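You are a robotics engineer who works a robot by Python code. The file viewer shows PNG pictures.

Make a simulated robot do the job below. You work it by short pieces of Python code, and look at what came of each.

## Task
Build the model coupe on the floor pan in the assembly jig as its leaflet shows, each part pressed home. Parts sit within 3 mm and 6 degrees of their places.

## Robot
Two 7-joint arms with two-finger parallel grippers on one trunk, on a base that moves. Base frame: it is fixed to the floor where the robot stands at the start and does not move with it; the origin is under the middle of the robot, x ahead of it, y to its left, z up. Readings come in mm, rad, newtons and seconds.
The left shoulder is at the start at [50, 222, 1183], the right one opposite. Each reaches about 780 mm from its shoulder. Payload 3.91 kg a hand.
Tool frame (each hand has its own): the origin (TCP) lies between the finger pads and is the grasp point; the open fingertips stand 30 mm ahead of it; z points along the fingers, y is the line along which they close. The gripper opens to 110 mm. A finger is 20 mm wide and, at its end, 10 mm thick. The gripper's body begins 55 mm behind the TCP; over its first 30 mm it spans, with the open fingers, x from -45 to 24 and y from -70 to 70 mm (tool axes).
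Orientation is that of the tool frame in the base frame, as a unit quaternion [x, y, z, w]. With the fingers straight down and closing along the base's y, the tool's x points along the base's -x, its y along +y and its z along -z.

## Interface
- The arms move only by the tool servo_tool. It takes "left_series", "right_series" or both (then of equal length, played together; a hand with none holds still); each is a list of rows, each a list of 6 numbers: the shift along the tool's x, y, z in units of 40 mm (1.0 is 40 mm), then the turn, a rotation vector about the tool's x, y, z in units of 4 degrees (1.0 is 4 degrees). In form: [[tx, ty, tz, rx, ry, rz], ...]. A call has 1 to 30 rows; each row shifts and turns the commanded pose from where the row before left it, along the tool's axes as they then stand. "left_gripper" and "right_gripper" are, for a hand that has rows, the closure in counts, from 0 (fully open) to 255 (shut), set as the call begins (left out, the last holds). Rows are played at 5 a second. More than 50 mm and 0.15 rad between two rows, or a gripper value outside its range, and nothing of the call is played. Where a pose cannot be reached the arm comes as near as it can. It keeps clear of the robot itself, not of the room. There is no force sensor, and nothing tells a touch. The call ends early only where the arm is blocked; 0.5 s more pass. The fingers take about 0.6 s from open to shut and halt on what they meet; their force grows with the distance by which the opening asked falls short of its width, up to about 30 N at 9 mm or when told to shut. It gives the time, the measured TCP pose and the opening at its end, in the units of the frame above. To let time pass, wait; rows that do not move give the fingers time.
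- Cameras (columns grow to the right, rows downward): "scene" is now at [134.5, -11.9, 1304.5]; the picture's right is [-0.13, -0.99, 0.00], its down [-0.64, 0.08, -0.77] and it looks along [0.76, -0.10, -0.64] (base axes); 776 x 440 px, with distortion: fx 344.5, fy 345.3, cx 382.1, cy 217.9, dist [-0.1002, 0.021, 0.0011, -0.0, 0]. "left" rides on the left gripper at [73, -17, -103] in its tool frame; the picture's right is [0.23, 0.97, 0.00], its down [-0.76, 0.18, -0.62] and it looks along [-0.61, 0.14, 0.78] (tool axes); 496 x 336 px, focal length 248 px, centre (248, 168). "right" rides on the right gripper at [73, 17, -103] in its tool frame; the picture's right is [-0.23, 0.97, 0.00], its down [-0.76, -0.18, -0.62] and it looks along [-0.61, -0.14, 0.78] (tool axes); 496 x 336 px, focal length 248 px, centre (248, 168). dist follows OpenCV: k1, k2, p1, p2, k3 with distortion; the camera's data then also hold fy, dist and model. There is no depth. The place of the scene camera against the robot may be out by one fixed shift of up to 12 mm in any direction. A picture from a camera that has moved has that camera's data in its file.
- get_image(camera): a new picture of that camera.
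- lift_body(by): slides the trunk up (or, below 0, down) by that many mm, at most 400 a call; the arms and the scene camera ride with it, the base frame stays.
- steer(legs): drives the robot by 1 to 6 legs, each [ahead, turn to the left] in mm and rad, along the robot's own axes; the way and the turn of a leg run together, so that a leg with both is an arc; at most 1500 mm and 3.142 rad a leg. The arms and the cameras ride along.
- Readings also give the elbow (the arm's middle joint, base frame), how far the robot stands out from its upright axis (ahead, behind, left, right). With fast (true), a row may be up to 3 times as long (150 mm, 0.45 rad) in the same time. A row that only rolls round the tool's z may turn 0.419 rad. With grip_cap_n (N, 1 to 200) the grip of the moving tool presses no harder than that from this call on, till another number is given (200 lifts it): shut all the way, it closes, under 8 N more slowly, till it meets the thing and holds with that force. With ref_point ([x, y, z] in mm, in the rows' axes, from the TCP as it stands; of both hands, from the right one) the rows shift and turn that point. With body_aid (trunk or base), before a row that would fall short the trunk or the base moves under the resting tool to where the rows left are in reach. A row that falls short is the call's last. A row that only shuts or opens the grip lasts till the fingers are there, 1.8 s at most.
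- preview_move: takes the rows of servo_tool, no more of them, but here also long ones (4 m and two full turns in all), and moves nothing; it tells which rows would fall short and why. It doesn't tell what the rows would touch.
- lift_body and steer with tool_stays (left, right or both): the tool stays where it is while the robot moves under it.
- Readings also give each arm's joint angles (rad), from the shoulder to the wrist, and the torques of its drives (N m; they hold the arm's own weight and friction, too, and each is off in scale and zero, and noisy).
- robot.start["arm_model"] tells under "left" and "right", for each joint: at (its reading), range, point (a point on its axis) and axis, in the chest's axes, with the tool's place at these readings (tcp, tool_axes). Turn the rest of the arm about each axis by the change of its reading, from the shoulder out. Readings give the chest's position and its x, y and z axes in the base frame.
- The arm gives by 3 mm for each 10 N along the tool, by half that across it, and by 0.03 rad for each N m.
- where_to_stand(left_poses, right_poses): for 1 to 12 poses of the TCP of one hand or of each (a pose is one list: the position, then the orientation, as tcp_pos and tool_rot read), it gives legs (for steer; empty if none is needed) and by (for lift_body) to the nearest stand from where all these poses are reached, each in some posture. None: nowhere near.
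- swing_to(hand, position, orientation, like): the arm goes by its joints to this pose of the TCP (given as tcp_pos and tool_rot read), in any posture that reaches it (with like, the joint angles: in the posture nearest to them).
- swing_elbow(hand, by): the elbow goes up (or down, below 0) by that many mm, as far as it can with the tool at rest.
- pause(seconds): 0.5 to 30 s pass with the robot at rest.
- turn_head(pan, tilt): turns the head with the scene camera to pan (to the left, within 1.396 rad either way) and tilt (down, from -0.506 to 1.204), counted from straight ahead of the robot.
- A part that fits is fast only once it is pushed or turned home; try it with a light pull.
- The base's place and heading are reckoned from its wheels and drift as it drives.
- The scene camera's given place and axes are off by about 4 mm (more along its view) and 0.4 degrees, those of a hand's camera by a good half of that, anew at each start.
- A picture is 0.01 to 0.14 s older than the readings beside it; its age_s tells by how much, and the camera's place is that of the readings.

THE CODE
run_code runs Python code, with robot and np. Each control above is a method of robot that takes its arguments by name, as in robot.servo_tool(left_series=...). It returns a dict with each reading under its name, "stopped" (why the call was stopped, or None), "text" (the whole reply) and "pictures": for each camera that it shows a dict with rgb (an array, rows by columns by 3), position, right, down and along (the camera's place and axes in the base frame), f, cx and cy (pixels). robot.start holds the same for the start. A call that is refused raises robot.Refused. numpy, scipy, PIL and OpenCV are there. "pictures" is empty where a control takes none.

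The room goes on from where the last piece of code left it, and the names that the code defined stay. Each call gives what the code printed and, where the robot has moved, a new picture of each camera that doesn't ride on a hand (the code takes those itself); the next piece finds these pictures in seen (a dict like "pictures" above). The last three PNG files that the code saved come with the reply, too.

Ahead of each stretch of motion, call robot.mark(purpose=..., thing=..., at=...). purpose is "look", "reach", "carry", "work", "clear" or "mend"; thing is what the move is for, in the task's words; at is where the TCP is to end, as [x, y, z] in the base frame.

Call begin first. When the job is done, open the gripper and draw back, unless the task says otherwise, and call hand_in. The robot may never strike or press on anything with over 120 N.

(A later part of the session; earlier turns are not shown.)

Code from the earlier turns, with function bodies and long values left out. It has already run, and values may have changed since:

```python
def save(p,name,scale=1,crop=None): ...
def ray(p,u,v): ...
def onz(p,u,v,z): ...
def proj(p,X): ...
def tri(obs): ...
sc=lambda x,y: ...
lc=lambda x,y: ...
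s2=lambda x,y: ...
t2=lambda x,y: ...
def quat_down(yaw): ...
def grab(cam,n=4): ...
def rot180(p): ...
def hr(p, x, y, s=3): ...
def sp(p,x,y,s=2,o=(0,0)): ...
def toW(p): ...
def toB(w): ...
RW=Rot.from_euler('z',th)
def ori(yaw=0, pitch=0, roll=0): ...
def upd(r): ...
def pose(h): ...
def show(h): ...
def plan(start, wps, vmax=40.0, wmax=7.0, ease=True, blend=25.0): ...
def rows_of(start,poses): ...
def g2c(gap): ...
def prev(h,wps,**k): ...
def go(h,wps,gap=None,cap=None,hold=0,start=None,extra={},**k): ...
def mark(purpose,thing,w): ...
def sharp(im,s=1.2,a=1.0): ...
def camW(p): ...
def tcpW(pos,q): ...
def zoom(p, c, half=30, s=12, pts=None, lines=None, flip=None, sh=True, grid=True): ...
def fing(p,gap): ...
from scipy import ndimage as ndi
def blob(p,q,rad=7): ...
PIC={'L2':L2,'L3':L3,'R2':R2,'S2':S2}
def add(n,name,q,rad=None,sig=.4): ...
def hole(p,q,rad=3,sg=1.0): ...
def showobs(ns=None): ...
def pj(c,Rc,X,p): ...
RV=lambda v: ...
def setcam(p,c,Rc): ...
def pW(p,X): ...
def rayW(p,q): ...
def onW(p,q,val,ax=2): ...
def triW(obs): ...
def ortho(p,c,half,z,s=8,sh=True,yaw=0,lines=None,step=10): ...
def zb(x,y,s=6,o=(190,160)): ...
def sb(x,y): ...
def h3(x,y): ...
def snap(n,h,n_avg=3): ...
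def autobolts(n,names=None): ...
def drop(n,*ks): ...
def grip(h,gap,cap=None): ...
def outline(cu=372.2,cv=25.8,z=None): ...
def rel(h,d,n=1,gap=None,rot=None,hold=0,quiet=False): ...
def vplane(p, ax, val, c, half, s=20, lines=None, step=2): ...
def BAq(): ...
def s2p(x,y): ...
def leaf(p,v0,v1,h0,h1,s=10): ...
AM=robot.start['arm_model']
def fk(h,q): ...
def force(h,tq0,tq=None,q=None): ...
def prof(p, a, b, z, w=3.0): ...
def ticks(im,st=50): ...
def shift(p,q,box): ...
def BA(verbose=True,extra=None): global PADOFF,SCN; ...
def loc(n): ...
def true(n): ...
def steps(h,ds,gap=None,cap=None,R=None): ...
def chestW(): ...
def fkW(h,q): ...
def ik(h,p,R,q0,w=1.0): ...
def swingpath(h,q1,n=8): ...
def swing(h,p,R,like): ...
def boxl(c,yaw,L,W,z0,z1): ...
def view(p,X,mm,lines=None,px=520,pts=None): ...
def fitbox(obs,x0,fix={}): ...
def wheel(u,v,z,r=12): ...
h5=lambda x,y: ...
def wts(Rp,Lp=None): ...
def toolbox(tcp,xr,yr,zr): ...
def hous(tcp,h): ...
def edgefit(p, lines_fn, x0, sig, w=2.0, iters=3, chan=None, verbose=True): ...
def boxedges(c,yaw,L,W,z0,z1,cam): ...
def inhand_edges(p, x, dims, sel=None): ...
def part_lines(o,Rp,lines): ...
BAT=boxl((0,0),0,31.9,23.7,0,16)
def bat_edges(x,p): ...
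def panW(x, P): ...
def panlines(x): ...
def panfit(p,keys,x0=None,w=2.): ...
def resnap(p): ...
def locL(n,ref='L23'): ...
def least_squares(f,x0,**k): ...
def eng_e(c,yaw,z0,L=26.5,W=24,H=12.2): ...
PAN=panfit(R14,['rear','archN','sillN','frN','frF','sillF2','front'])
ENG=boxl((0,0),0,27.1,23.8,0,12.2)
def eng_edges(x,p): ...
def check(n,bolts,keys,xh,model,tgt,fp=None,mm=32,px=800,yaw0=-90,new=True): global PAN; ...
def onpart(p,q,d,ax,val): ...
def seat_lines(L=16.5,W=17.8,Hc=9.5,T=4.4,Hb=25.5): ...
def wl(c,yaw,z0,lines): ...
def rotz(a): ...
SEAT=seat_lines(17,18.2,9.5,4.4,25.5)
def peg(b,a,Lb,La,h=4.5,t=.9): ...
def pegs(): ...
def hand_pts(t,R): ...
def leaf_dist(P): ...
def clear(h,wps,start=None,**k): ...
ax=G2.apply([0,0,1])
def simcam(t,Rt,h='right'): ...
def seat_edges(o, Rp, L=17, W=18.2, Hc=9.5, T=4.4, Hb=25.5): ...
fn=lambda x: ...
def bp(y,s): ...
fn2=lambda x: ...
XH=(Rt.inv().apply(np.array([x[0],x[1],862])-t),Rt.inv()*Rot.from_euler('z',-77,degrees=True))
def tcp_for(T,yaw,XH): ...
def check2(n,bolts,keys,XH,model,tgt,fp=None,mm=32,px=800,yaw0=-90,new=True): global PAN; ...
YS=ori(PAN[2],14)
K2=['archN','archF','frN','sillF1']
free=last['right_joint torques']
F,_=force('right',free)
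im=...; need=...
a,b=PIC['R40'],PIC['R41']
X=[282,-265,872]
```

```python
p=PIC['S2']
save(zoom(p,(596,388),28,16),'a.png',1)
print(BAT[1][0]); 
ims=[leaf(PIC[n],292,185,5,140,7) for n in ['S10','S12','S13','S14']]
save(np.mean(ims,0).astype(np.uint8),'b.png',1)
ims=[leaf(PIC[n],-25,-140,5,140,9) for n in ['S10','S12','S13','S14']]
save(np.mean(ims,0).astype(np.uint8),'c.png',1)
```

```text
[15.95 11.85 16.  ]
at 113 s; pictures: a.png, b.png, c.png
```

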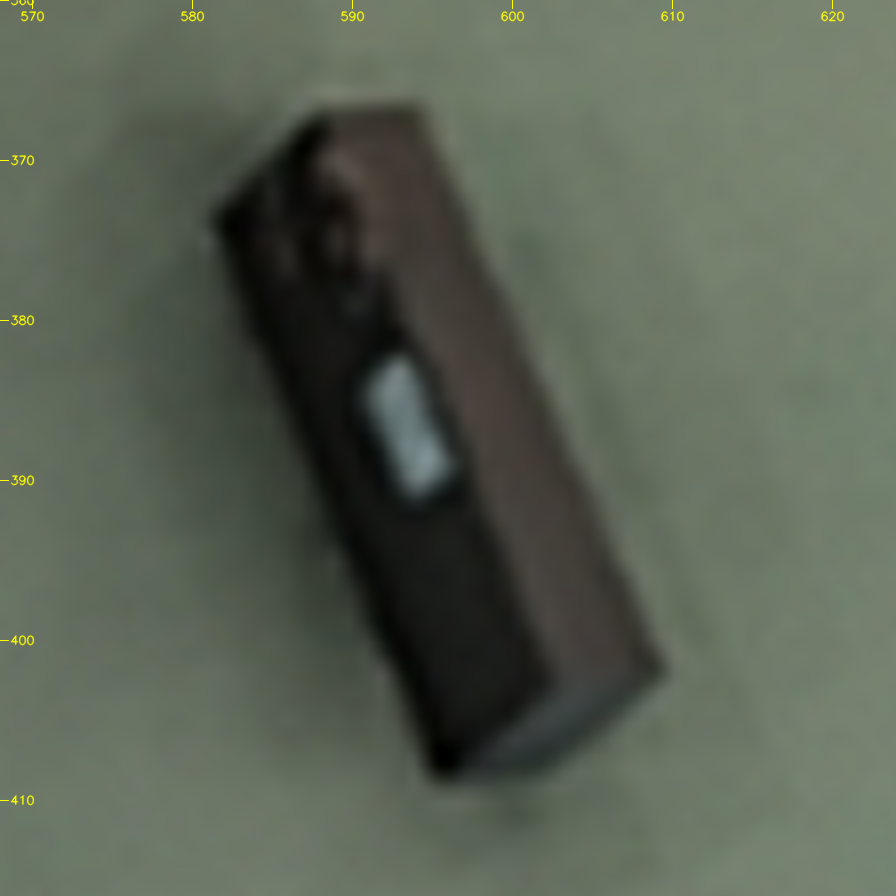

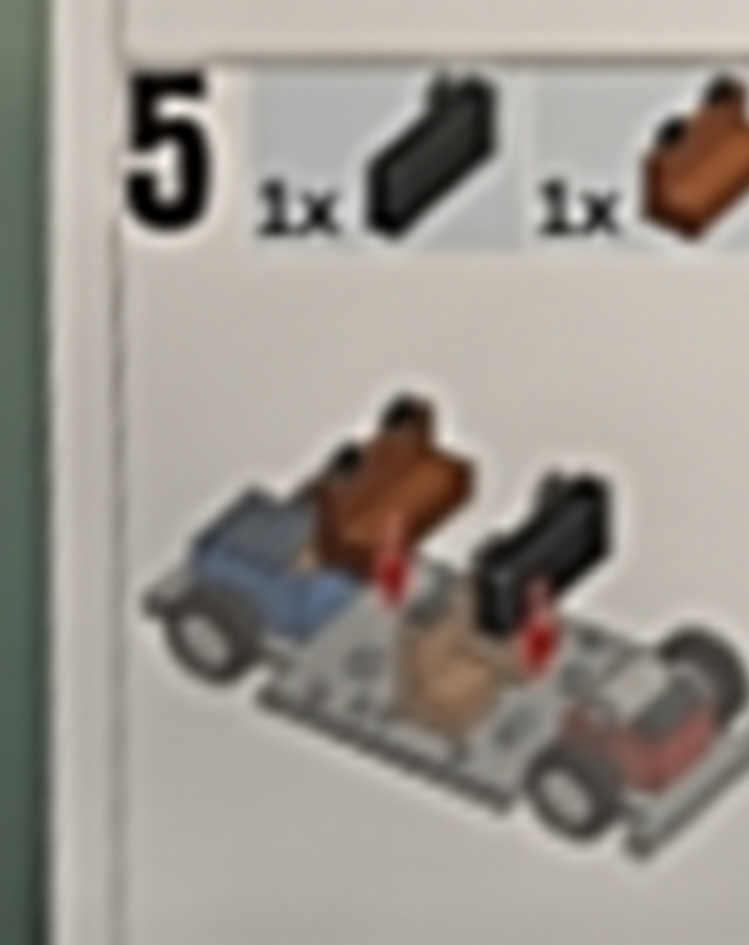

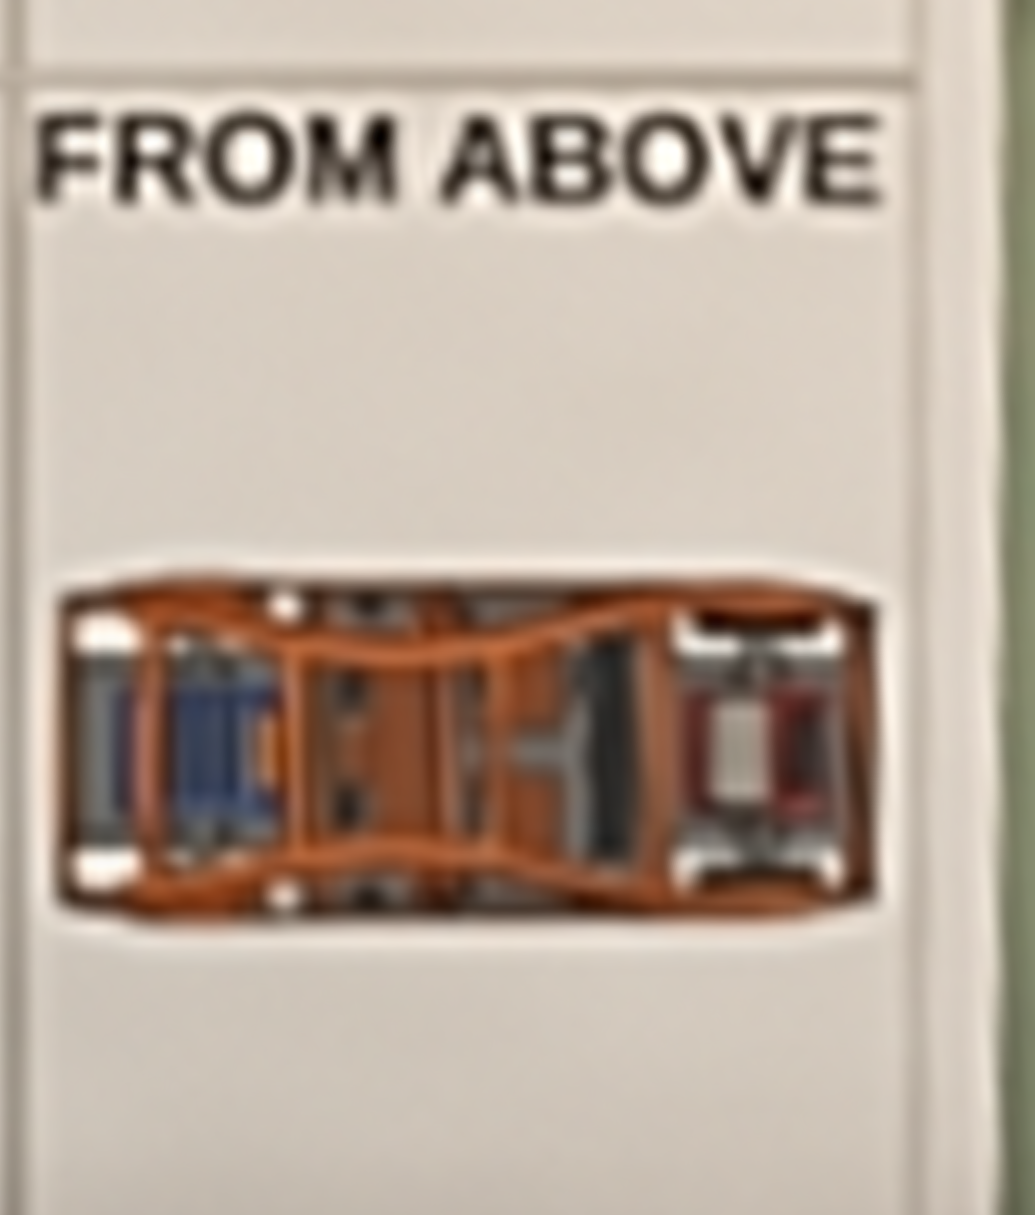

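```python
# part x = front (-v), part y = +u
ob=[((-1,1,0),(581.2,373.8)),((-1,1,1),(587.7,366.8)),((1,1,1),(594.2,366.5)),((1,-1,1),(609.8,402.2)),((-1,-1,1),(602.5,402.7)),((-1,-1,0),(595.3,409.2)),((1,-1,0),(601.5,408.7))]
d=fitbox([(PIC['S2'],1,ob)],[282,-265,-90,9,50,862,884],fix={'z0':862})
DASH0=d
# wall features
for n in ['R3','R4','R5','R6','R34','R35','R17','S14']:
    print(n,PIC[n]['W'][0].round(0))
save(np.hstack([rot180(PIC['R3']),rot180(PIC['R6'])]),'a.png',2)
save(zoom(PIC['S14'],(590,170),50,9),'b.png',1)
save(robot.start['pictures']['scene']['rgb'],'c.png',2)
```

```text
{'u': 279.79, 'v': -260.98, 'yaw': -88.66, 'L': 8.58, 'W': 43.49, 'z0': 862.0, 'z1': 882.81} res [-0.2 -0.1  0.2  0.1  0.1 -0.  -0.1  0.2  0.4  0.3 -0.3 -0.2  0.1 -0.3]
R3 [ 398. -385. 1117.]
R4 [ 599. -450. 1040.]
R5 [ 610. -455. 1000.]
R6 [ 679. -435. 1039.]
R34 [ 608. -228. 1045.]
R35 [ 614. -213.  988.]
R17 [ 688. -304. 1033.]
S14 [ 208.   -0. 1298.]
at 113 s; pictures: a.png, b.png, c.png
```

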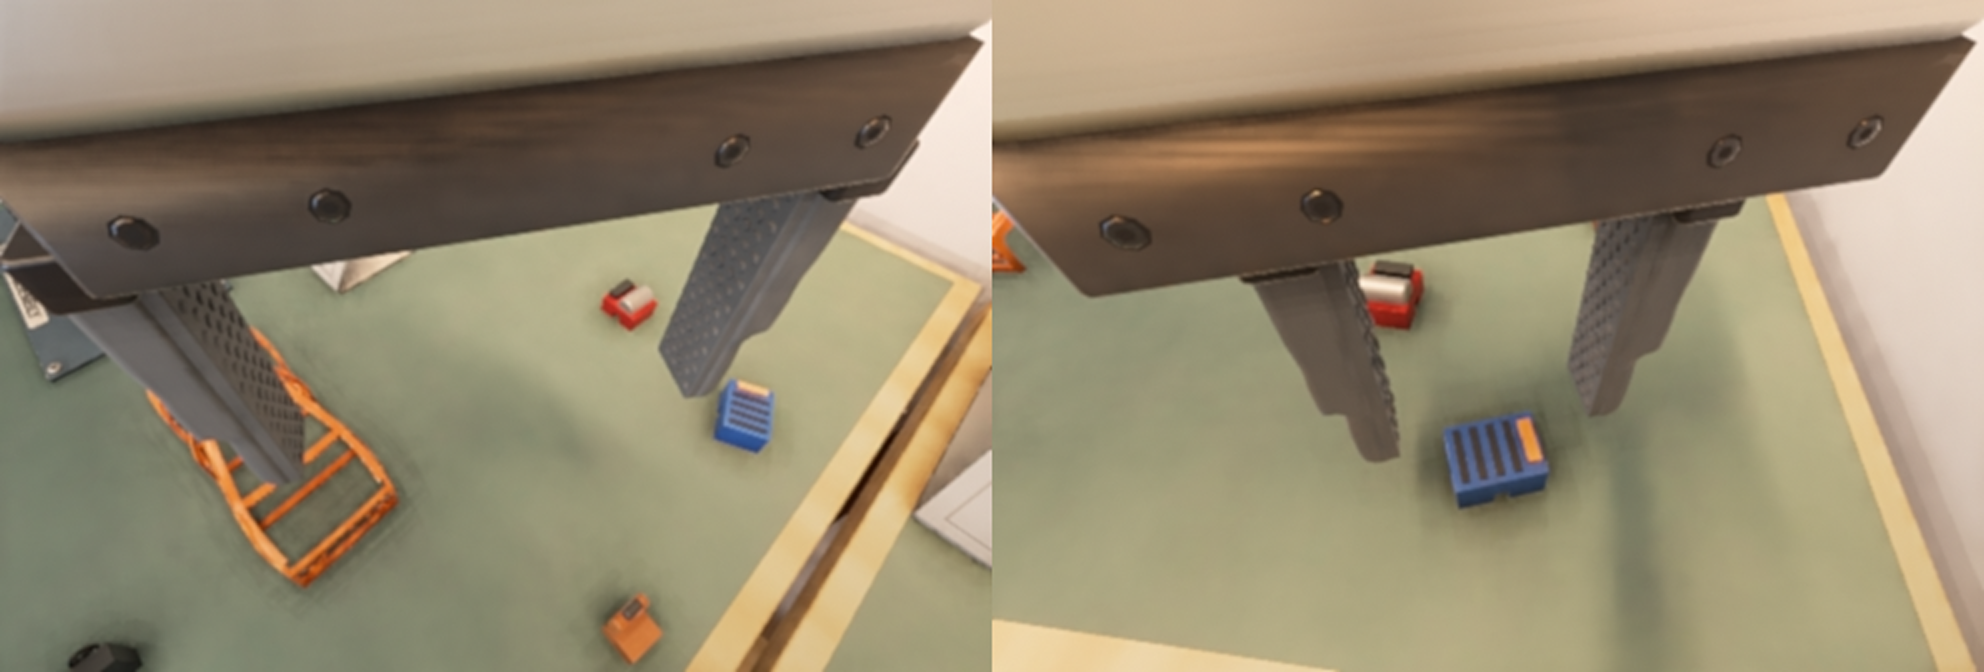

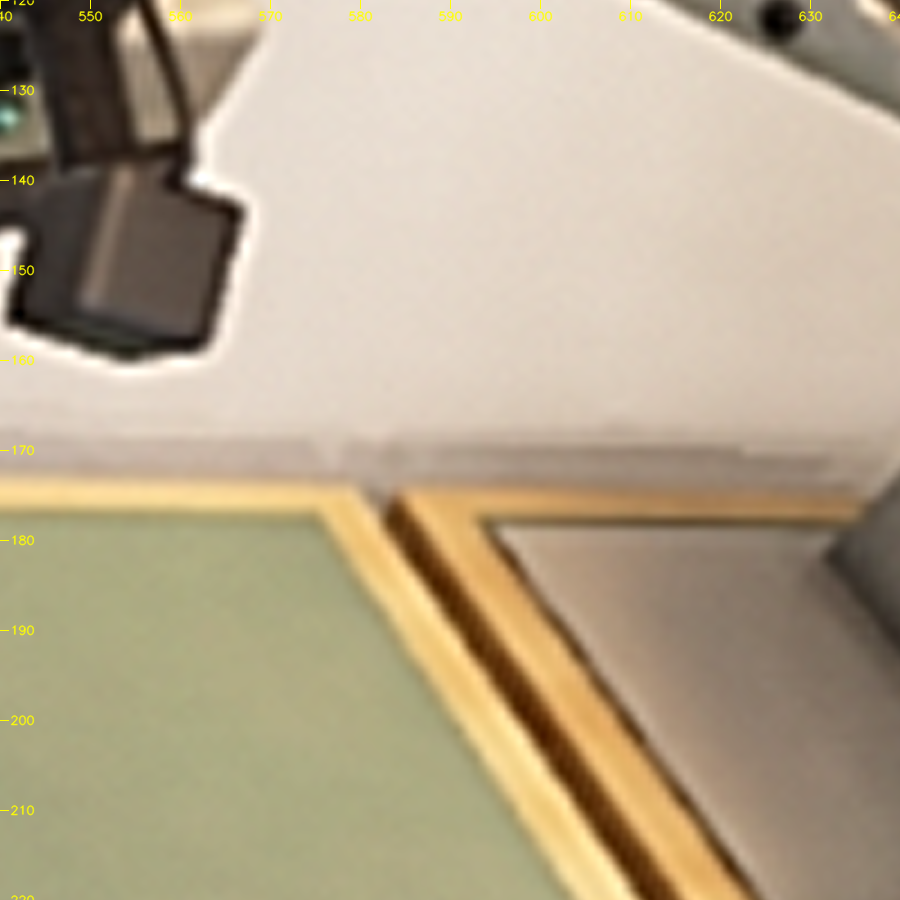

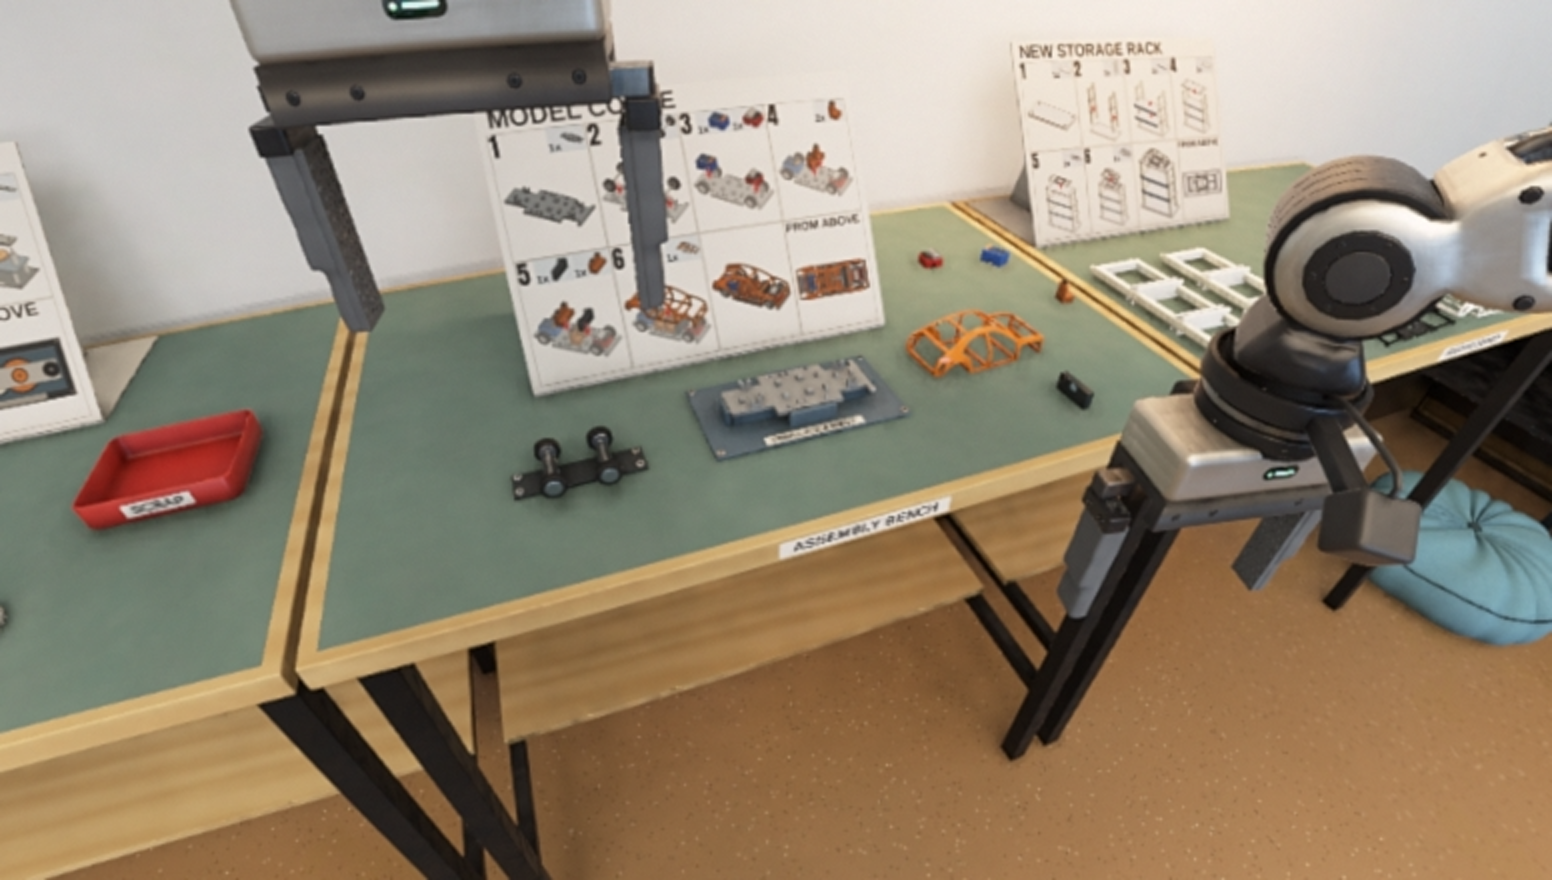

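```python
import matplotlib
matplotlib.use('Agg'); import matplotlib.pyplot as plt
fig,ax=plt.subplots(2,1,figsize=(12,9))
for n,v0,v1 in [('R6',-420,-330),('R34',-400,-300),('R35',-380,-300),('S14',-420,-330),('R4',-330,-250)]:
    p=PIC[n]; us=np.arange(795,870,.25); vs=np.linspace(v0,v1,30)
    X=np.array([[u,v,862] for u in us for v in vs]); q=pW(p,X)
    g=ndi.map_coordinates(p['rgb'].astype(float)[...,2],[q[:,1],q[:,0]],order=1,cval=np.nan).reshape(len(us),len(vs))
    g=np.nanmean(g,1); ax[0].plot(us,g,label=n+str(p['W'][0].round(0))); ax[1].plot(us,np.gradient(ndi.gaussian_filter1d(g,2)))
ax[0].legend(); ax[0].grid(); ax[1].grid(); ax[1].set_ylim(-2,3); plt.savefig('a.png')
```

```text
Traceback (most recent call last):
  File "code111", line 2, in <module>
    import matplotlib
ModuleNotFoundError: No module named 'matplotlib'
at 113 s; pictures: none, as the robot has not moved
```

```python
from scipy.signal import find_peaks
for n,v0,v1 in [('R6',-420,-330),('R34',-400,-300),('R35',-380,-300),('S14',-420,-330),('R4',-330,-250)]:
    p=PIC[n]; us=np.arange(795,890,.25); vs=np.linspace(v0,v1,30)
    X=np.array([[u,v,862] for u in us for v in vs]); q=pW(p,X)
    g=ndi.map_coordinates(p['rgb'].astype(float)[...,2],[q[:,1],q[:,0]],order=1,cval=np.nan).reshape(len(us),len(vs))
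    g=np.nanmean(g,1); g[np.isnan(g)]=np.nanmax(g); dg=np.gradient(ndi.gaussian_filter1d(g,2))
    k,_=find_peaks(np.abs(dg),height=.15,prominence=.1)
    c=p['W'][0]; print(n,c.round(0),'slope %.2f'%((c[2]-862)/(825-c[0])),[(float(us[i]),round(float(dg[i]),2)) for i in k])
```

```text
code112:7: RuntimeWarning: Mean of empty slice
  g=np.nanmean(g,1); g[np.isnan(g)]=np.nanmax(g); dg=np.gradient(ndi.gaussian_filter1d(g,2))
R6 [ 679. -435. 1039.] slope 1.21 [(808.0, -0.88), (810.0, 3.33), (812.5, -0.18), (820.75, -2.71), (822.75, 0.82), (826.0, 1.43), (834.25, 1.51), (857.75, 0.18)]
R34 [ 608. -228. 1045.] slope 0.84 [(803.5, -0.25), (807.25, 1.87), (814.25, 0.31), (817.75, -0.81), (822.0, 0.4), (837.0, 1.21), (846.0, 0.44)]
R35 [ 614. -213.  988.] slope 0.60 [(803.0, -0.42), (807.0, 1.85), (813.75, 0.45), (817.5, -0.85), (821.25, 0.51), (840.75, 0.69), (852.75, 0.28), (873.5, -0.24), (888.5, -1.82)]
S14 [ 208.   -0. 1298.] slope 0.71 [(798.75, -0.38), (805.75, 1.15), (823.5, 0.56), (837.25, 0.72), (874.0, -2.0)]
R4 [ 599. -450. 1040.] slope 0.79 [(807.75, -0.89), (810.25, 1.94), (813.75, 0.26)]
at 113 s; pictures: none, as the robot has not moved
```

```python
AMr=AM['right']; RG=np.array(AMr['range'])
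def rod(a,th):
    K=np.array([[0,-a[2],a[1]],[a[2],0,-a[0]],[-a[1],a[0],0]]); return np.eye(3)+np.sin(th)*K+(1-np.cos(th))*K@K
_P=np.array(AMr['point']);_A=np.array(AMr['axis']);_A=_A/np.linalg.norm(_A,axis=1)[:,None];_t=np.array(AMr['tcp']);_T=np.array(AMr['tool_axes']).T;_at=np.array(AMr['at'])
def fk2(q,ch):
    R=rod([0,0,1],np.radians(ch[3])); o=np.array(ch[:3],float); P=[]
    for i in range(7):
        P.append(R@_P[i]+o); Ri=rod(_A[i],q[i]-_at[i]); o=o+R@(_P[i]-Ri@_P[i]); R=R@Ri
    return np.array(P),R@_t+o,R@_T
def ik2(p,R,q0,ch,w=1.,elb=None):
    M=R.as_matrix()
    def f(q):
        P,t,T=fk2(q,ch); return np.concatenate([t-p,140*(T-M).ravel(),w*(q-q0),[] if elb is None else [.05*(P[3][2]-elb)]])
    s=least_squares(f,np.clip(q0,RG[:,0]+.09,RG[:,1]-.09),bounds=(RG[:,0]+.08,RG[:,1]-.08)); return s.x,np.linalg.norm(s.fun[:12])
TRI=np.array([[481,862],[672,862],[640,1116],[634,1120]],float)
def prism_d(P,v0=-137,v1=292,T=TRI):
    Q=P[:,[0,2]]; d=np.full(len(P),1e9); ins=np.ones(len(P),bool)
    for a,b in zip(T,np.roll(T,-1,0)):
        e=b-a; s=np.clip((Q-a)@e/(e@e),0,1); d=np.minimum(d,np.linalg.norm(Q-a-s[:,None]*e,axis=1)); ins&=(e[0]*(Q-a)[:,1]-e[1]*(Q-a)[:,0])>0
    d[ins]=0; dv=np.maximum(np.maximum(v0-P[:,1],P[:,1]-v1),0); return np.hypot(d,dv)
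TRI2=np.array([[481,862],[672,862],[672,866],[492,868],[640,1116],[634,1120]],float)
def slab_d(P):
    o=np.array([481,0,862.]); e=np.array([.509,0,.861]); n=np.array([-.861,0,.509]); h=(P-o)@e; d=(P-o)@n
    dh=np.maximum(np.maximum(-h,h-300),0); dv=np.maximum(np.maximum(-137-P[:,1],P[:,1]-292),0); dn=np.maximum(np.maximum(d,-d-6),0)
    return np.sqrt(dh**2+dv**2+dn**2)
HP=np.array([[x,y,z] for z in(-55,-85,-110,-135) for x in(-45,-10,28) for y in(-68,-34,0,34,68)]+[[x,y,z] for x in(55,95) for y in(-10,42) for z in(-88,-130)],float)
def clearances(q,ch):
    P,t,T=fk2(q,ch); H=t+HP@T.T; s=np.linspace(0,1,14)[:,None]
    C=np.vstack([P[1]+s*(P[3]-P[1]),P[3]+s*(P[5]-P[3]),P[5]+s[::3]*(P[6]-P[5])]); r=np.r_[np.full(14,62),np.linspace(58,48,14),np.full(5,48)]
    A=np.vstack([H,C]); r=np.r_[np.zeros(len(H)),r]
    return dict(slab=(slab_d(A)-r).min(),prism=(prism_d(A,-60)-r).min(),wall=(823-A[:,0]-r).min(),table=(A[:,2]-866-r).min())
c,Rc=chestW(); print(c,Rc.as_euler('ZYX',degrees=True)); CH0=[c[0],c[1],c[2],0.8]
BC=np.array([766.5,18.4]); BR=BC+6.05*np.array([np.cos(np.radians(108.6)),np.sin(np.radians(108.6))])
def benchgrasp(phi,t,flip,low=11.5):
    R=ori(phi,t) if not flip else ori(phi+180,-t); z=R.apply([0,0,1]); tr=np.radians(t); h=np.array([np.cos(np.radians(phi)),np.sin(np.radians(phi)),0])
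    # lowest finger corner at height low; contact triangle centred on the backrest
    hh=10; cen=hh*(1/np.tan(tr)-np.tan(tr))/3 if t>20 else -10
    corner=np.r_[BR,862+low]-h*cen
    tip=corner+10*(h*np.cos(tr)+np.array([0,0,np.sin(tr)]))
    return tip-30*z,R
res=[]
for th in (0,20,30,45):
  for dz in (0,-100):
    ch=[76,0,1187+dz,th]
    for phi in (30,40,50,60):
      for t in (35,45,55):
        for flip in (0,1):
            p,R=benchgrasp(phi,t,flip)
            q0=np.array([1.3,.9,-1.4,1.3,1.3,-.8,0.3-2.6*flip]); best=None
            q,e=ik2(p,R,q0,ch,elb=1187+dz-60)
            if e<2:
                cl=clearances(q,ch); res.append((min(cl.values()),th,dz,phi,t,flip,{k:round(v) for k,v in cl.items()},q.round(2)))
res.sort(key=lambda r:-r[0])
for r in res[:30]: print(round(r[0]),*r[1:])
```

```text
[  76.788   -1.417 1185.   ] [0.544 0.023 0.006]
0 20 -100 60 55 0 {'slab': 4, 'prism': 0, 'wall': 17, 'table': 6} [ 1.26  0.83 -1.33  1.3   1.73 -0.61 -0.45]
0 30 -100 60 55 0 {'slab': 8, 'prism': 0, 'wall': 17, 'table': 6} [ 1.09  1.13 -1.17  1.49  1.67 -0.59 -0.36]
0 45 -100 60 55 0 {'slab': 5, 'prism': 0, 'wall': 17, 'table': 6} [ 2.26  1.63 -2.49  1.7   1.85 -0.42 -0.42]
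0 45 -100 60 55 1 {'slab': 5, 'prism': 0, 'wall': 22, 'table': 28} [ 1.95  1.61 -2.2   1.69 -1.25  0.4  -0.44]
-1 45 0 60 55 0 {'slab': -1, 'prism': 0, 'wall': 17, 'table': 6} [ 0.17  1.4  -0.6   1.54  2.08 -0.25 -0.77]
-2 30 0 60 55 0 {'slab': -2, 'prism': 0, 'wall': 17, 'table': 6} [ 1.14  1.05 -1.55  1.34  2.09 -0.29 -0.76]
-5 45 0 60 55 1 {'slab': -5, 'prism': 0, 'wall': 22, 'table': 27} [ 1.02  1.47 -1.58  1.54 -0.45  0.15 -1.26]
-5 45 -100 60 45 0 {'slab': -5, 'prism': 0, 'wall': 10, 'table': 31} [ 0.03  1.37 -0.01  1.66  1.54 -0.84 -0.23]
-6 30 0 60 55 1 {'slab': -6, 'prism': 0, 'wall': 22, 'table': 27} [ 1.41  1.03 -1.95  1.34 -0.46  0.2  -1.19]
-6 30 -100 60 45 0 {'slab': -6, 'prism': 0, 'wall': 10, 'table': 31} [ 1.15  1.06 -1.13  1.44  1.54 -0.85 -0.26]
-8 20 0 60 55 0 {'slab': -8, 'prism': 0, 'wall': 17, 'table': 6} [ 1.27  0.75 -1.68  1.13  2.27 -0.34 -0.91]
-11 20 0 60 55 1 {'slab': -11, 'prism': 0, 'wall': 22, 'table': 28} [ 1.43  0.72 -1.99  1.13 -0.33  0.27 -1.27]
-12 20 -100 60 45 0 {'slab': -12, 'prism': 0, 'wall': 10, 'table': 31} [ 1.28  0.75 -1.24  1.23  1.57 -0.87 -0.35]
-16 45 -100 60 35 0 {'slab': -16, 'prism': 0, 'wall': 3, 'table': 55} [ 0.5   1.35 -0.41  1.59  1.49 -1.07 -0.18]
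-17 45 0 60 45 0 {'slab': -17, 'prism': 0, 'wall': 10, 'table': 31} [ 0.44  1.4  -0.78  1.54  1.69 -0.46 -0.36]
-18 30 0 60 45 0 {'slab': -18, 'prism': 0, 'wall': 10, 'table': 31} [ 1.2   1.01 -1.52  1.31  1.75 -0.51 -0.41]
-20 45 -100 50 55 1 {'slab': -15, 'prism': -20, 'wall': 36, 'table': 28} [ 2.26  1.65 -2.49  1.81  1.25 -0.42 -2.88]
-20 30 -100 50 55 0 {'slab': -13, 'prism': -20, 'wall': 29, 'table': 6} [ 1.09  1.14 -1.19  1.61  1.24 -0.56  0.16]
-20 45 -100 50 55 0 {'slab': -15, 'prism': -20, 'wall': 29, 'table': 6} [ 2.26  1.65 -2.49  1.81  1.25 -0.42  0.26]
-20 20 -100 50 55 0 {'slab': -16, 'prism': -20, 'wall': 29, 'table': 6} [ 1.26  0.85 -1.36  1.42  1.33 -0.56  0.06]
-20 30 -100 60 35 0 {'slab': -20, 'prism': 0, 'wall': 3, 'table': 55} [ 1.2   0.96 -1.09  1.35  1.46 -1.1  -0.23]
-20 0 -100 60 55 0 {'slab': -20, 'prism': 0, 'wall': 17, 'table': 6} [ 1.34  0.14 -1.29  0.67  1.89 -0.77 -0.85]
-20 30 -100 50 55 1 {'slab': -14, 'prism': -20, 'wall': 36, 'table': 27} [ 1.28  1.16 -1.44  1.61  1.27 -0.48 -2.92]
-22 30 -100 50 45 0 {'slab': -22, 'prism': -16, 'wall': 20, 'table': 31} [ 1.14  1.07 -1.14  1.54  1.3  -0.83  0.1 ]
-22 45 0 50 55 0 {'slab': -22, 'prism': -20, 'wall': 29, 'table': 6} [ 0.2   1.43 -0.67  1.66  0.89 -0.19  0.54]
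-23 45 0 50 55 1 {'slab': -23, 'prism': -20, 'wall': 35, 'table': 28} [ 0.27  1.44 -0.75  1.66  0.84 -0.17 -2.54]
-23 30 0 50 55 0 {'slab': -23, 'prism': -20, 'wall': 29, 'table': 6} [ 1.18  1.07 -1.62  1.46  1.12 -0.21  0.34]
-23 30 0 50 55 1 {'slab': -23, 'prism': -20, 'wall': 36, 'table': 28} [ 1.2   1.07 -1.64  1.46  1.11 -0.21 -2.78]
-25 45 -100 50 45 0 {'slab': -25, 'prism': -16, 'wall': 20, 'table': 31} [ 0.96  1.56 -1.12  1.75  1.4  -0.64  0.19]
-25 20 0 60 45 0 {'slab': -25, 'prism': 0, 'wall': 10, 'table': 31} [ 1.31  0.7  -1.63  1.09  1.9  -0.54 -0.56]
at 113 s; pictures: none, as the robot has not moved
```

```python
HP=np.array([[x,y,z] for z in(-55,-85,-110,-135) for x in(-45,-10,26) for y in(-64,-32,0,32,64)]+[[x,y,z] for x in(55,92) for y in(-5,40) for z in(-88,-130)],float)
def clearances(q,ch):
    P,t,T=fk2(q,ch); H=t+HP@T.T; s=np.linspace(0,1,14)[:,None]
    C=np.vstack([P[1]+s*(P[3]-P[1]),P[3]+s*(P[5]-P[3]),P[5]+s[::3]*(P[6]-P[5])]); r=np.r_[np.full(14,62),np.linspace(55,45,14),np.full(5,45)]
    A=np.vstack([H,C]); r=np.r_[np.zeros(len(H)),r]
    return dict(slab=(slab_d(A)-r).min(),prism=(prism_d(A,-60)-r).min(),wall=(823-A[:,0]-r).min(),table=(A[:,2]-866-r).min())
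def benchgrasp2(phi,t,flip,low=2.5,over=8):
    R=ori(phi,t) if not flip else ori(phi+180,-t); z=R.apply([0,0,1]); tr=np.radians(t); h=np.array([np.cos(np.radians(phi)),np.sin(np.radians(phi)),0])
    corner=np.r_[BC,862+low]+h*(over-8)
    tip=corner+10*(h*np.cos(tr)+np.array([0,0,np.sin(tr)]))
    return tip-30*z,R
res=[]
for v0,th in ((0,20),(0,30),(0,45),(-200,30),(-200,45)):
  for dz in (-100,-200):
    ch=[76,v0,1187+dz,th]
    for phi in (65,70,75):
      for t in (45,55,65):
        for flip in (0,1):
          for el in (1050,960):
            p,R=benchgrasp2(phi,t,flip)
            q0=np.array([1.3,.9,-1.2,1.3,1.7,-.6,-.4]) if not flip else np.array([1.3,.9,-1.2,1.3,1.7,-.6,2.6])
            q,e=ik2(p,R,q0,ch,elb=el,w=.3)
            if e<2:
                cl=clearances(q,ch); res.append((min(cl.values()),v0,th,dz,phi,t,flip,{k:round(v) for k,v in cl.items()},q.round(2),fk2(q,ch)[0][3].round(0)))
res.sort(key=lambda r:-r[0])
for r in res[:25]: print(round(r[0]),*r[1:])
print()
for r in [r for r in res if r[1]==0 and r[3]==-100][:15]: print(round(r[0]),*r[1:])
```

```text
7 0 45 -200 75 55 1 {'slab': 49, 'prism': 12, 'wall': 7, 'table': 19} [ 2.55  1.6  -2.49  1.51  2.19 -0.88  2.32] [ 490. -322.  981.]
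7 0 20 -200 75 55 1 {'slab': 31, 'prism': 12, 'wall': 7, 'table': 19} [ 1.86  0.75 -2.09  1.07  2.78 -0.79  1.98] [ 474. -293. 1042.]
7 0 45 -200 75 55 1 {'slab': 39, 'prism': 12, 'wall': 7, 'table': 19} [-0.01  1.8  -0.2   1.51  2.65 -0.71  2.05] [ 489. -313. 1049.]
7 -200 30 -200 75 55 1 {'slab': 55, 'prism': 12, 'wall': 7, 'table': 19} [ 1.85  0.52 -2.14  0.97  2.74 -0.58  2.24] [ 522. -353. 1049.]
7 -200 30 -100 75 55 1 {'slab': 56, 'prism': 12, 'wall': 7, 'table': 19} [ 1.05  0.38 -0.62  0.91  1.31 -0.97  2.42] [ 498. -329.  961.]
7 0 20 -100 75 55 1 {'slab': 26, 'prism': 12, 'wall': 7, 'table': 19} [ 0.98  0.6  -0.62  1.01  1.6  -1.12  2.19] [ 459. -265.  960.]
7 -200 30 -100 75 55 1 {'slab': 57, 'prism': 12, 'wall': 7, 'table': 19} [ 1.43  0.55 -1.63  0.91  2.22 -0.58  2.31] [ 526. -357. 1050.]
7 0 20 -100 75 55 1 {'slab': 31, 'prism': 12, 'wall': 7, 'table': 19} [ 1.41  0.76 -1.59  1.01  2.4  -0.78  1.99] [ 476. -295. 1049.]
7 -200 45 -200 75 55 1 {'slab': 66, 'prism': 12, 'wall': 7, 'table': 19} [ 2.01  1.01 -2.21  1.34  2.39 -0.5   2.49] [ 554. -380. 1049.]
7 0 20 -200 75 55 1 {'slab': 42, 'prism': 12, 'wall': 7, 'table': 19} [ 1.42  0.78 -1.24  1.07  2.04 -1.01  2.29] [ 476. -298.  960.]
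7 -200 30 -200 75 55 1 {'slab': 68, 'prism': 12, 'wall': 7, 'table': 19} [ 1.44  0.56 -1.24  0.97  1.78 -0.86  2.59] [ 527. -361.  960.]
7 0 30 -100 75 55 1 {'slab': 39, 'prism': 12, 'wall': 7, 'table': 19} [ 1.32  1.09 -1.49  1.25  2.32 -0.72  2.07] [ 488. -313. 1050.]
7 0 30 -200 75 55 1 {'slab': 37, 'prism': 12, 'wall': 7, 'table': 19} [ 2.04  1.05 -2.26  1.29  2.72 -0.72  2.02] [ 486. -309. 1049.]
7 -200 45 -100 75 55 1 {'slab': 67, 'prism': 12, 'wall': 7, 'table': 19} [ 1.34  1.05 -1.52  1.29  1.98 -0.51  2.55] [ 558. -383. 1050.]
7 0 30 -200 75 55 1 {'slab': 50, 'prism': 12, 'wall': 7, 'table': 19} [ 1.34  1.1  -1.18  1.29  2.04 -0.96  2.36] [ 488. -316.  960.]
7 0 30 -100 75 55 1 {'slab': 38, 'prism': 12, 'wall': 7, 'table': 19} [ 0.77  0.9  -0.52  1.25  1.7  -1.05  2.27] [ 471. -289.  960.]
7 -200 45 -100 75 55 1 {'slab': 70, 'prism': 12, 'wall': 7, 'table': 19} [ 0.81  0.87 -0.59  1.29  1.44 -0.86  2.63] [ 535. -367.  960.]
7 -200 45 -200 75 55 1 {'slab': 76, 'prism': 12, 'wall': 7, 'table': 19} [ 1.36  1.06 -1.21  1.34  1.74 -0.8   2.76] [ 559. -385.  960.]
7 0 45 -100 75 55 1 {'slab': 41, 'prism': 12, 'wall': 7, 'table': 19} [ 0.03  1.11  0.21  1.46  1.76 -1.03  2.29] [ 475. -296.  960.]
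7 0 45 -100 75 55 1 {'slab': 41, 'prism': 12, 'wall': 7, 'table': 19} [-0.    1.46 -0.16  1.46  2.28 -0.71  2.09] [ 491. -317. 1050.]
7 -200 45 -200 70 55 1 {'slab': 64, 'prism': 7, 'wall': 12, 'table': 18} [ 1.6   1.09 -1.58  1.4   1.76 -0.65  2.92] [ 558. -393.  992.]
6 -200 45 -100 70 55 1 {'slab': 58, 'prism': 6, 'wall': 13, 'table': 19} [ 1.33  1.06 -1.52  1.36  1.74 -0.46  2.83] [ 557. -387. 1050.]
6 -200 45 -100 70 55 1 {'slab': 61, 'prism': 6, 'wall': 13, 'table': 19} [ 0.79  0.89 -0.61  1.36  1.32 -0.81  2.81] [ 534. -373.  960.]
6 0 30 -100 70 55 1 {'slab': 33, 'prism': 6, 'wall': 13, 'table': 19} [ 0.73  0.93 -0.53  1.33  1.63 -0.96  2.41] [ 466. -300.  960.]
6 -200 45 -200 70 55 1 {'slab': 57, 'prism': 6, 'wall': 13, 'table': 19} [ 2.02  1.02 -2.2   1.41  2.14 -0.44  2.78] [ 553. -385. 1049.]

7 0 20 -100 75 55 1 {'slab': 26, 'prism': 12, 'wall': 7, 'table': 19} [ 0.98  0.6  -0.62  1.01  1.6  -1.12  2.19] [ 459. -265.  960.]
7 0 20 -100 75 55 1 {'slab': 31, 'prism': 12, 'wall': 7, 'table': 19} [ 1.41  0.76 -1.59  1.01  2.4  -0.78  1.99] [ 476. -295. 1049.]
7 0 30 -100 75 55 1 {'slab': 39, 'prism': 12, 'wall': 7, 'table': 19} [ 1.32  1.09 -1.49  1.25  2.32 -0.72  2.07] [ 488. -313. 1050.]
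7 0 30 -100 75 55 1 {'slab': 38, 'prism': 12, 'wall': 7, 'table': 19} [ 0.77  0.9  -0.52  1.25  1.7  -1.05  2.27] [ 471. -289.  960.]
7 0 45 -100 75 55 1 {'slab': 41, 'prism': 12, 'wall': 7, 'table': 19} [ 0.03  1.11  0.21  1.46  1.76 -1.03  2.29] [ 475. -296.  960.]
7 0 45 -100 75 55 1 {'slab': 41, 'prism': 12, 'wall': 7, 'table': 19} [-0.    1.46 -0.16  1.46  2.28 -0.71  2.09] [ 491. -317. 1050.]
6 0 30 -100 70 55 1 {'slab': 33, 'prism': 6, 'wall': 13, 'table': 19} [ 0.73  0.93 -0.53  1.33  1.63 -0.96  2.41] [ 466. -300.  960.]
6 0 30 -100 70 55 1 {'slab': 33, 'prism': 6, 'wall': 13, 'table': 19} [ 1.3   1.12 -1.48  1.33  2.21 -0.62  2.23] [ 483. -321. 1050.]
6 0 20 -100 70 55 1 {'slab': 28, 'prism': 6, 'wall': 13, 'table': 19} [ 1.4   0.8  -1.59  1.12  2.29 -0.67  2.15] [ 472. -306. 1050.]
6 0 20 -100 70 55 1 {'slab': 25, 'prism': 6, 'wall': 13, 'table': 19} [ 0.96  0.65 -0.69  1.12  1.58 -1.01  2.33] [ 454. -280.  960.]
6 0 45 -100 70 55 1 {'slab': 31, 'prism': 6, 'wall': 13, 'table': 19} [ 1.63  1.58 -1.92  1.54  2.41 -0.53  2.1 ] [ 492. -320. 1081.]
6 0 45 -100 70 55 1 {'slab': 31, 'prism': 6, 'wall': 13, 'table': 19} [ 2.2   1.58 -2.49  1.55  2.39 -0.53  2.11] [ 491. -320. 1080.]
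5 0 45 -100 70 45 1 {'slab': 18, 'prism': 5, 'wall': 8, 'table': 34} [ 0.27  1.45 -0.35  1.52  1.89 -0.81  2.51] [ 498. -309. 1051.]
5 0 45 -100 70 45 1 {'slab': 18, 'prism': 5, 'wall': 8, 'table': 32} [ 0.16  1.1   0.15  1.52  1.49 -1.16  2.56] [ 486. -282.  960.]
5 0 30 -100 70 45 1 {'slab': 15, 'prism': 5, 'wall': 8, 'table': 34} [ 1.32  1.06 -1.39  1.3   1.91 -0.82  2.48] [ 493. -304. 1050.]
at 113 s; pictures: none, as the robot has not moved
```

```python
for phi,t in [(70,55),(70,60),(60,55)]:
    p,R=benchgrasp2(phi,t,1); print(p.round(1), wts([(p,R)]))
    print(robot.where_to_stand(right_poses=[toB(p).tolist()+(RW*R).as_quat().tolist()])['text'])
save(zoom(PIC['S14'],(650,195),55,8),'a.png',1)
save(zoom(PIC['S14'],(45,190),55,8),'b.png',1)
```

```text
[760.1   0.7 889.9] (array([-74., -76.]), 60, -200.0)
legs: [[0.0, 0.785], [-106.1, 0.0], [0.0, 0.262]]
by: -200.0
[759.3  -1.3 888.2] (array([-74., -76.]), 60, -200.0)
legs: [[0.0, 0.785], [-106.1, 0.0], [0.0, 0.262]]
by: -200.0
[757.1   2.1 889.9] (array([-75.,  -1.]), 60, -100.0)
legs: [[-75.0, 0.0], [0.0, 1.047]]
by: -100.0
at 113 s; pictures: scene, a.png, b.png
```

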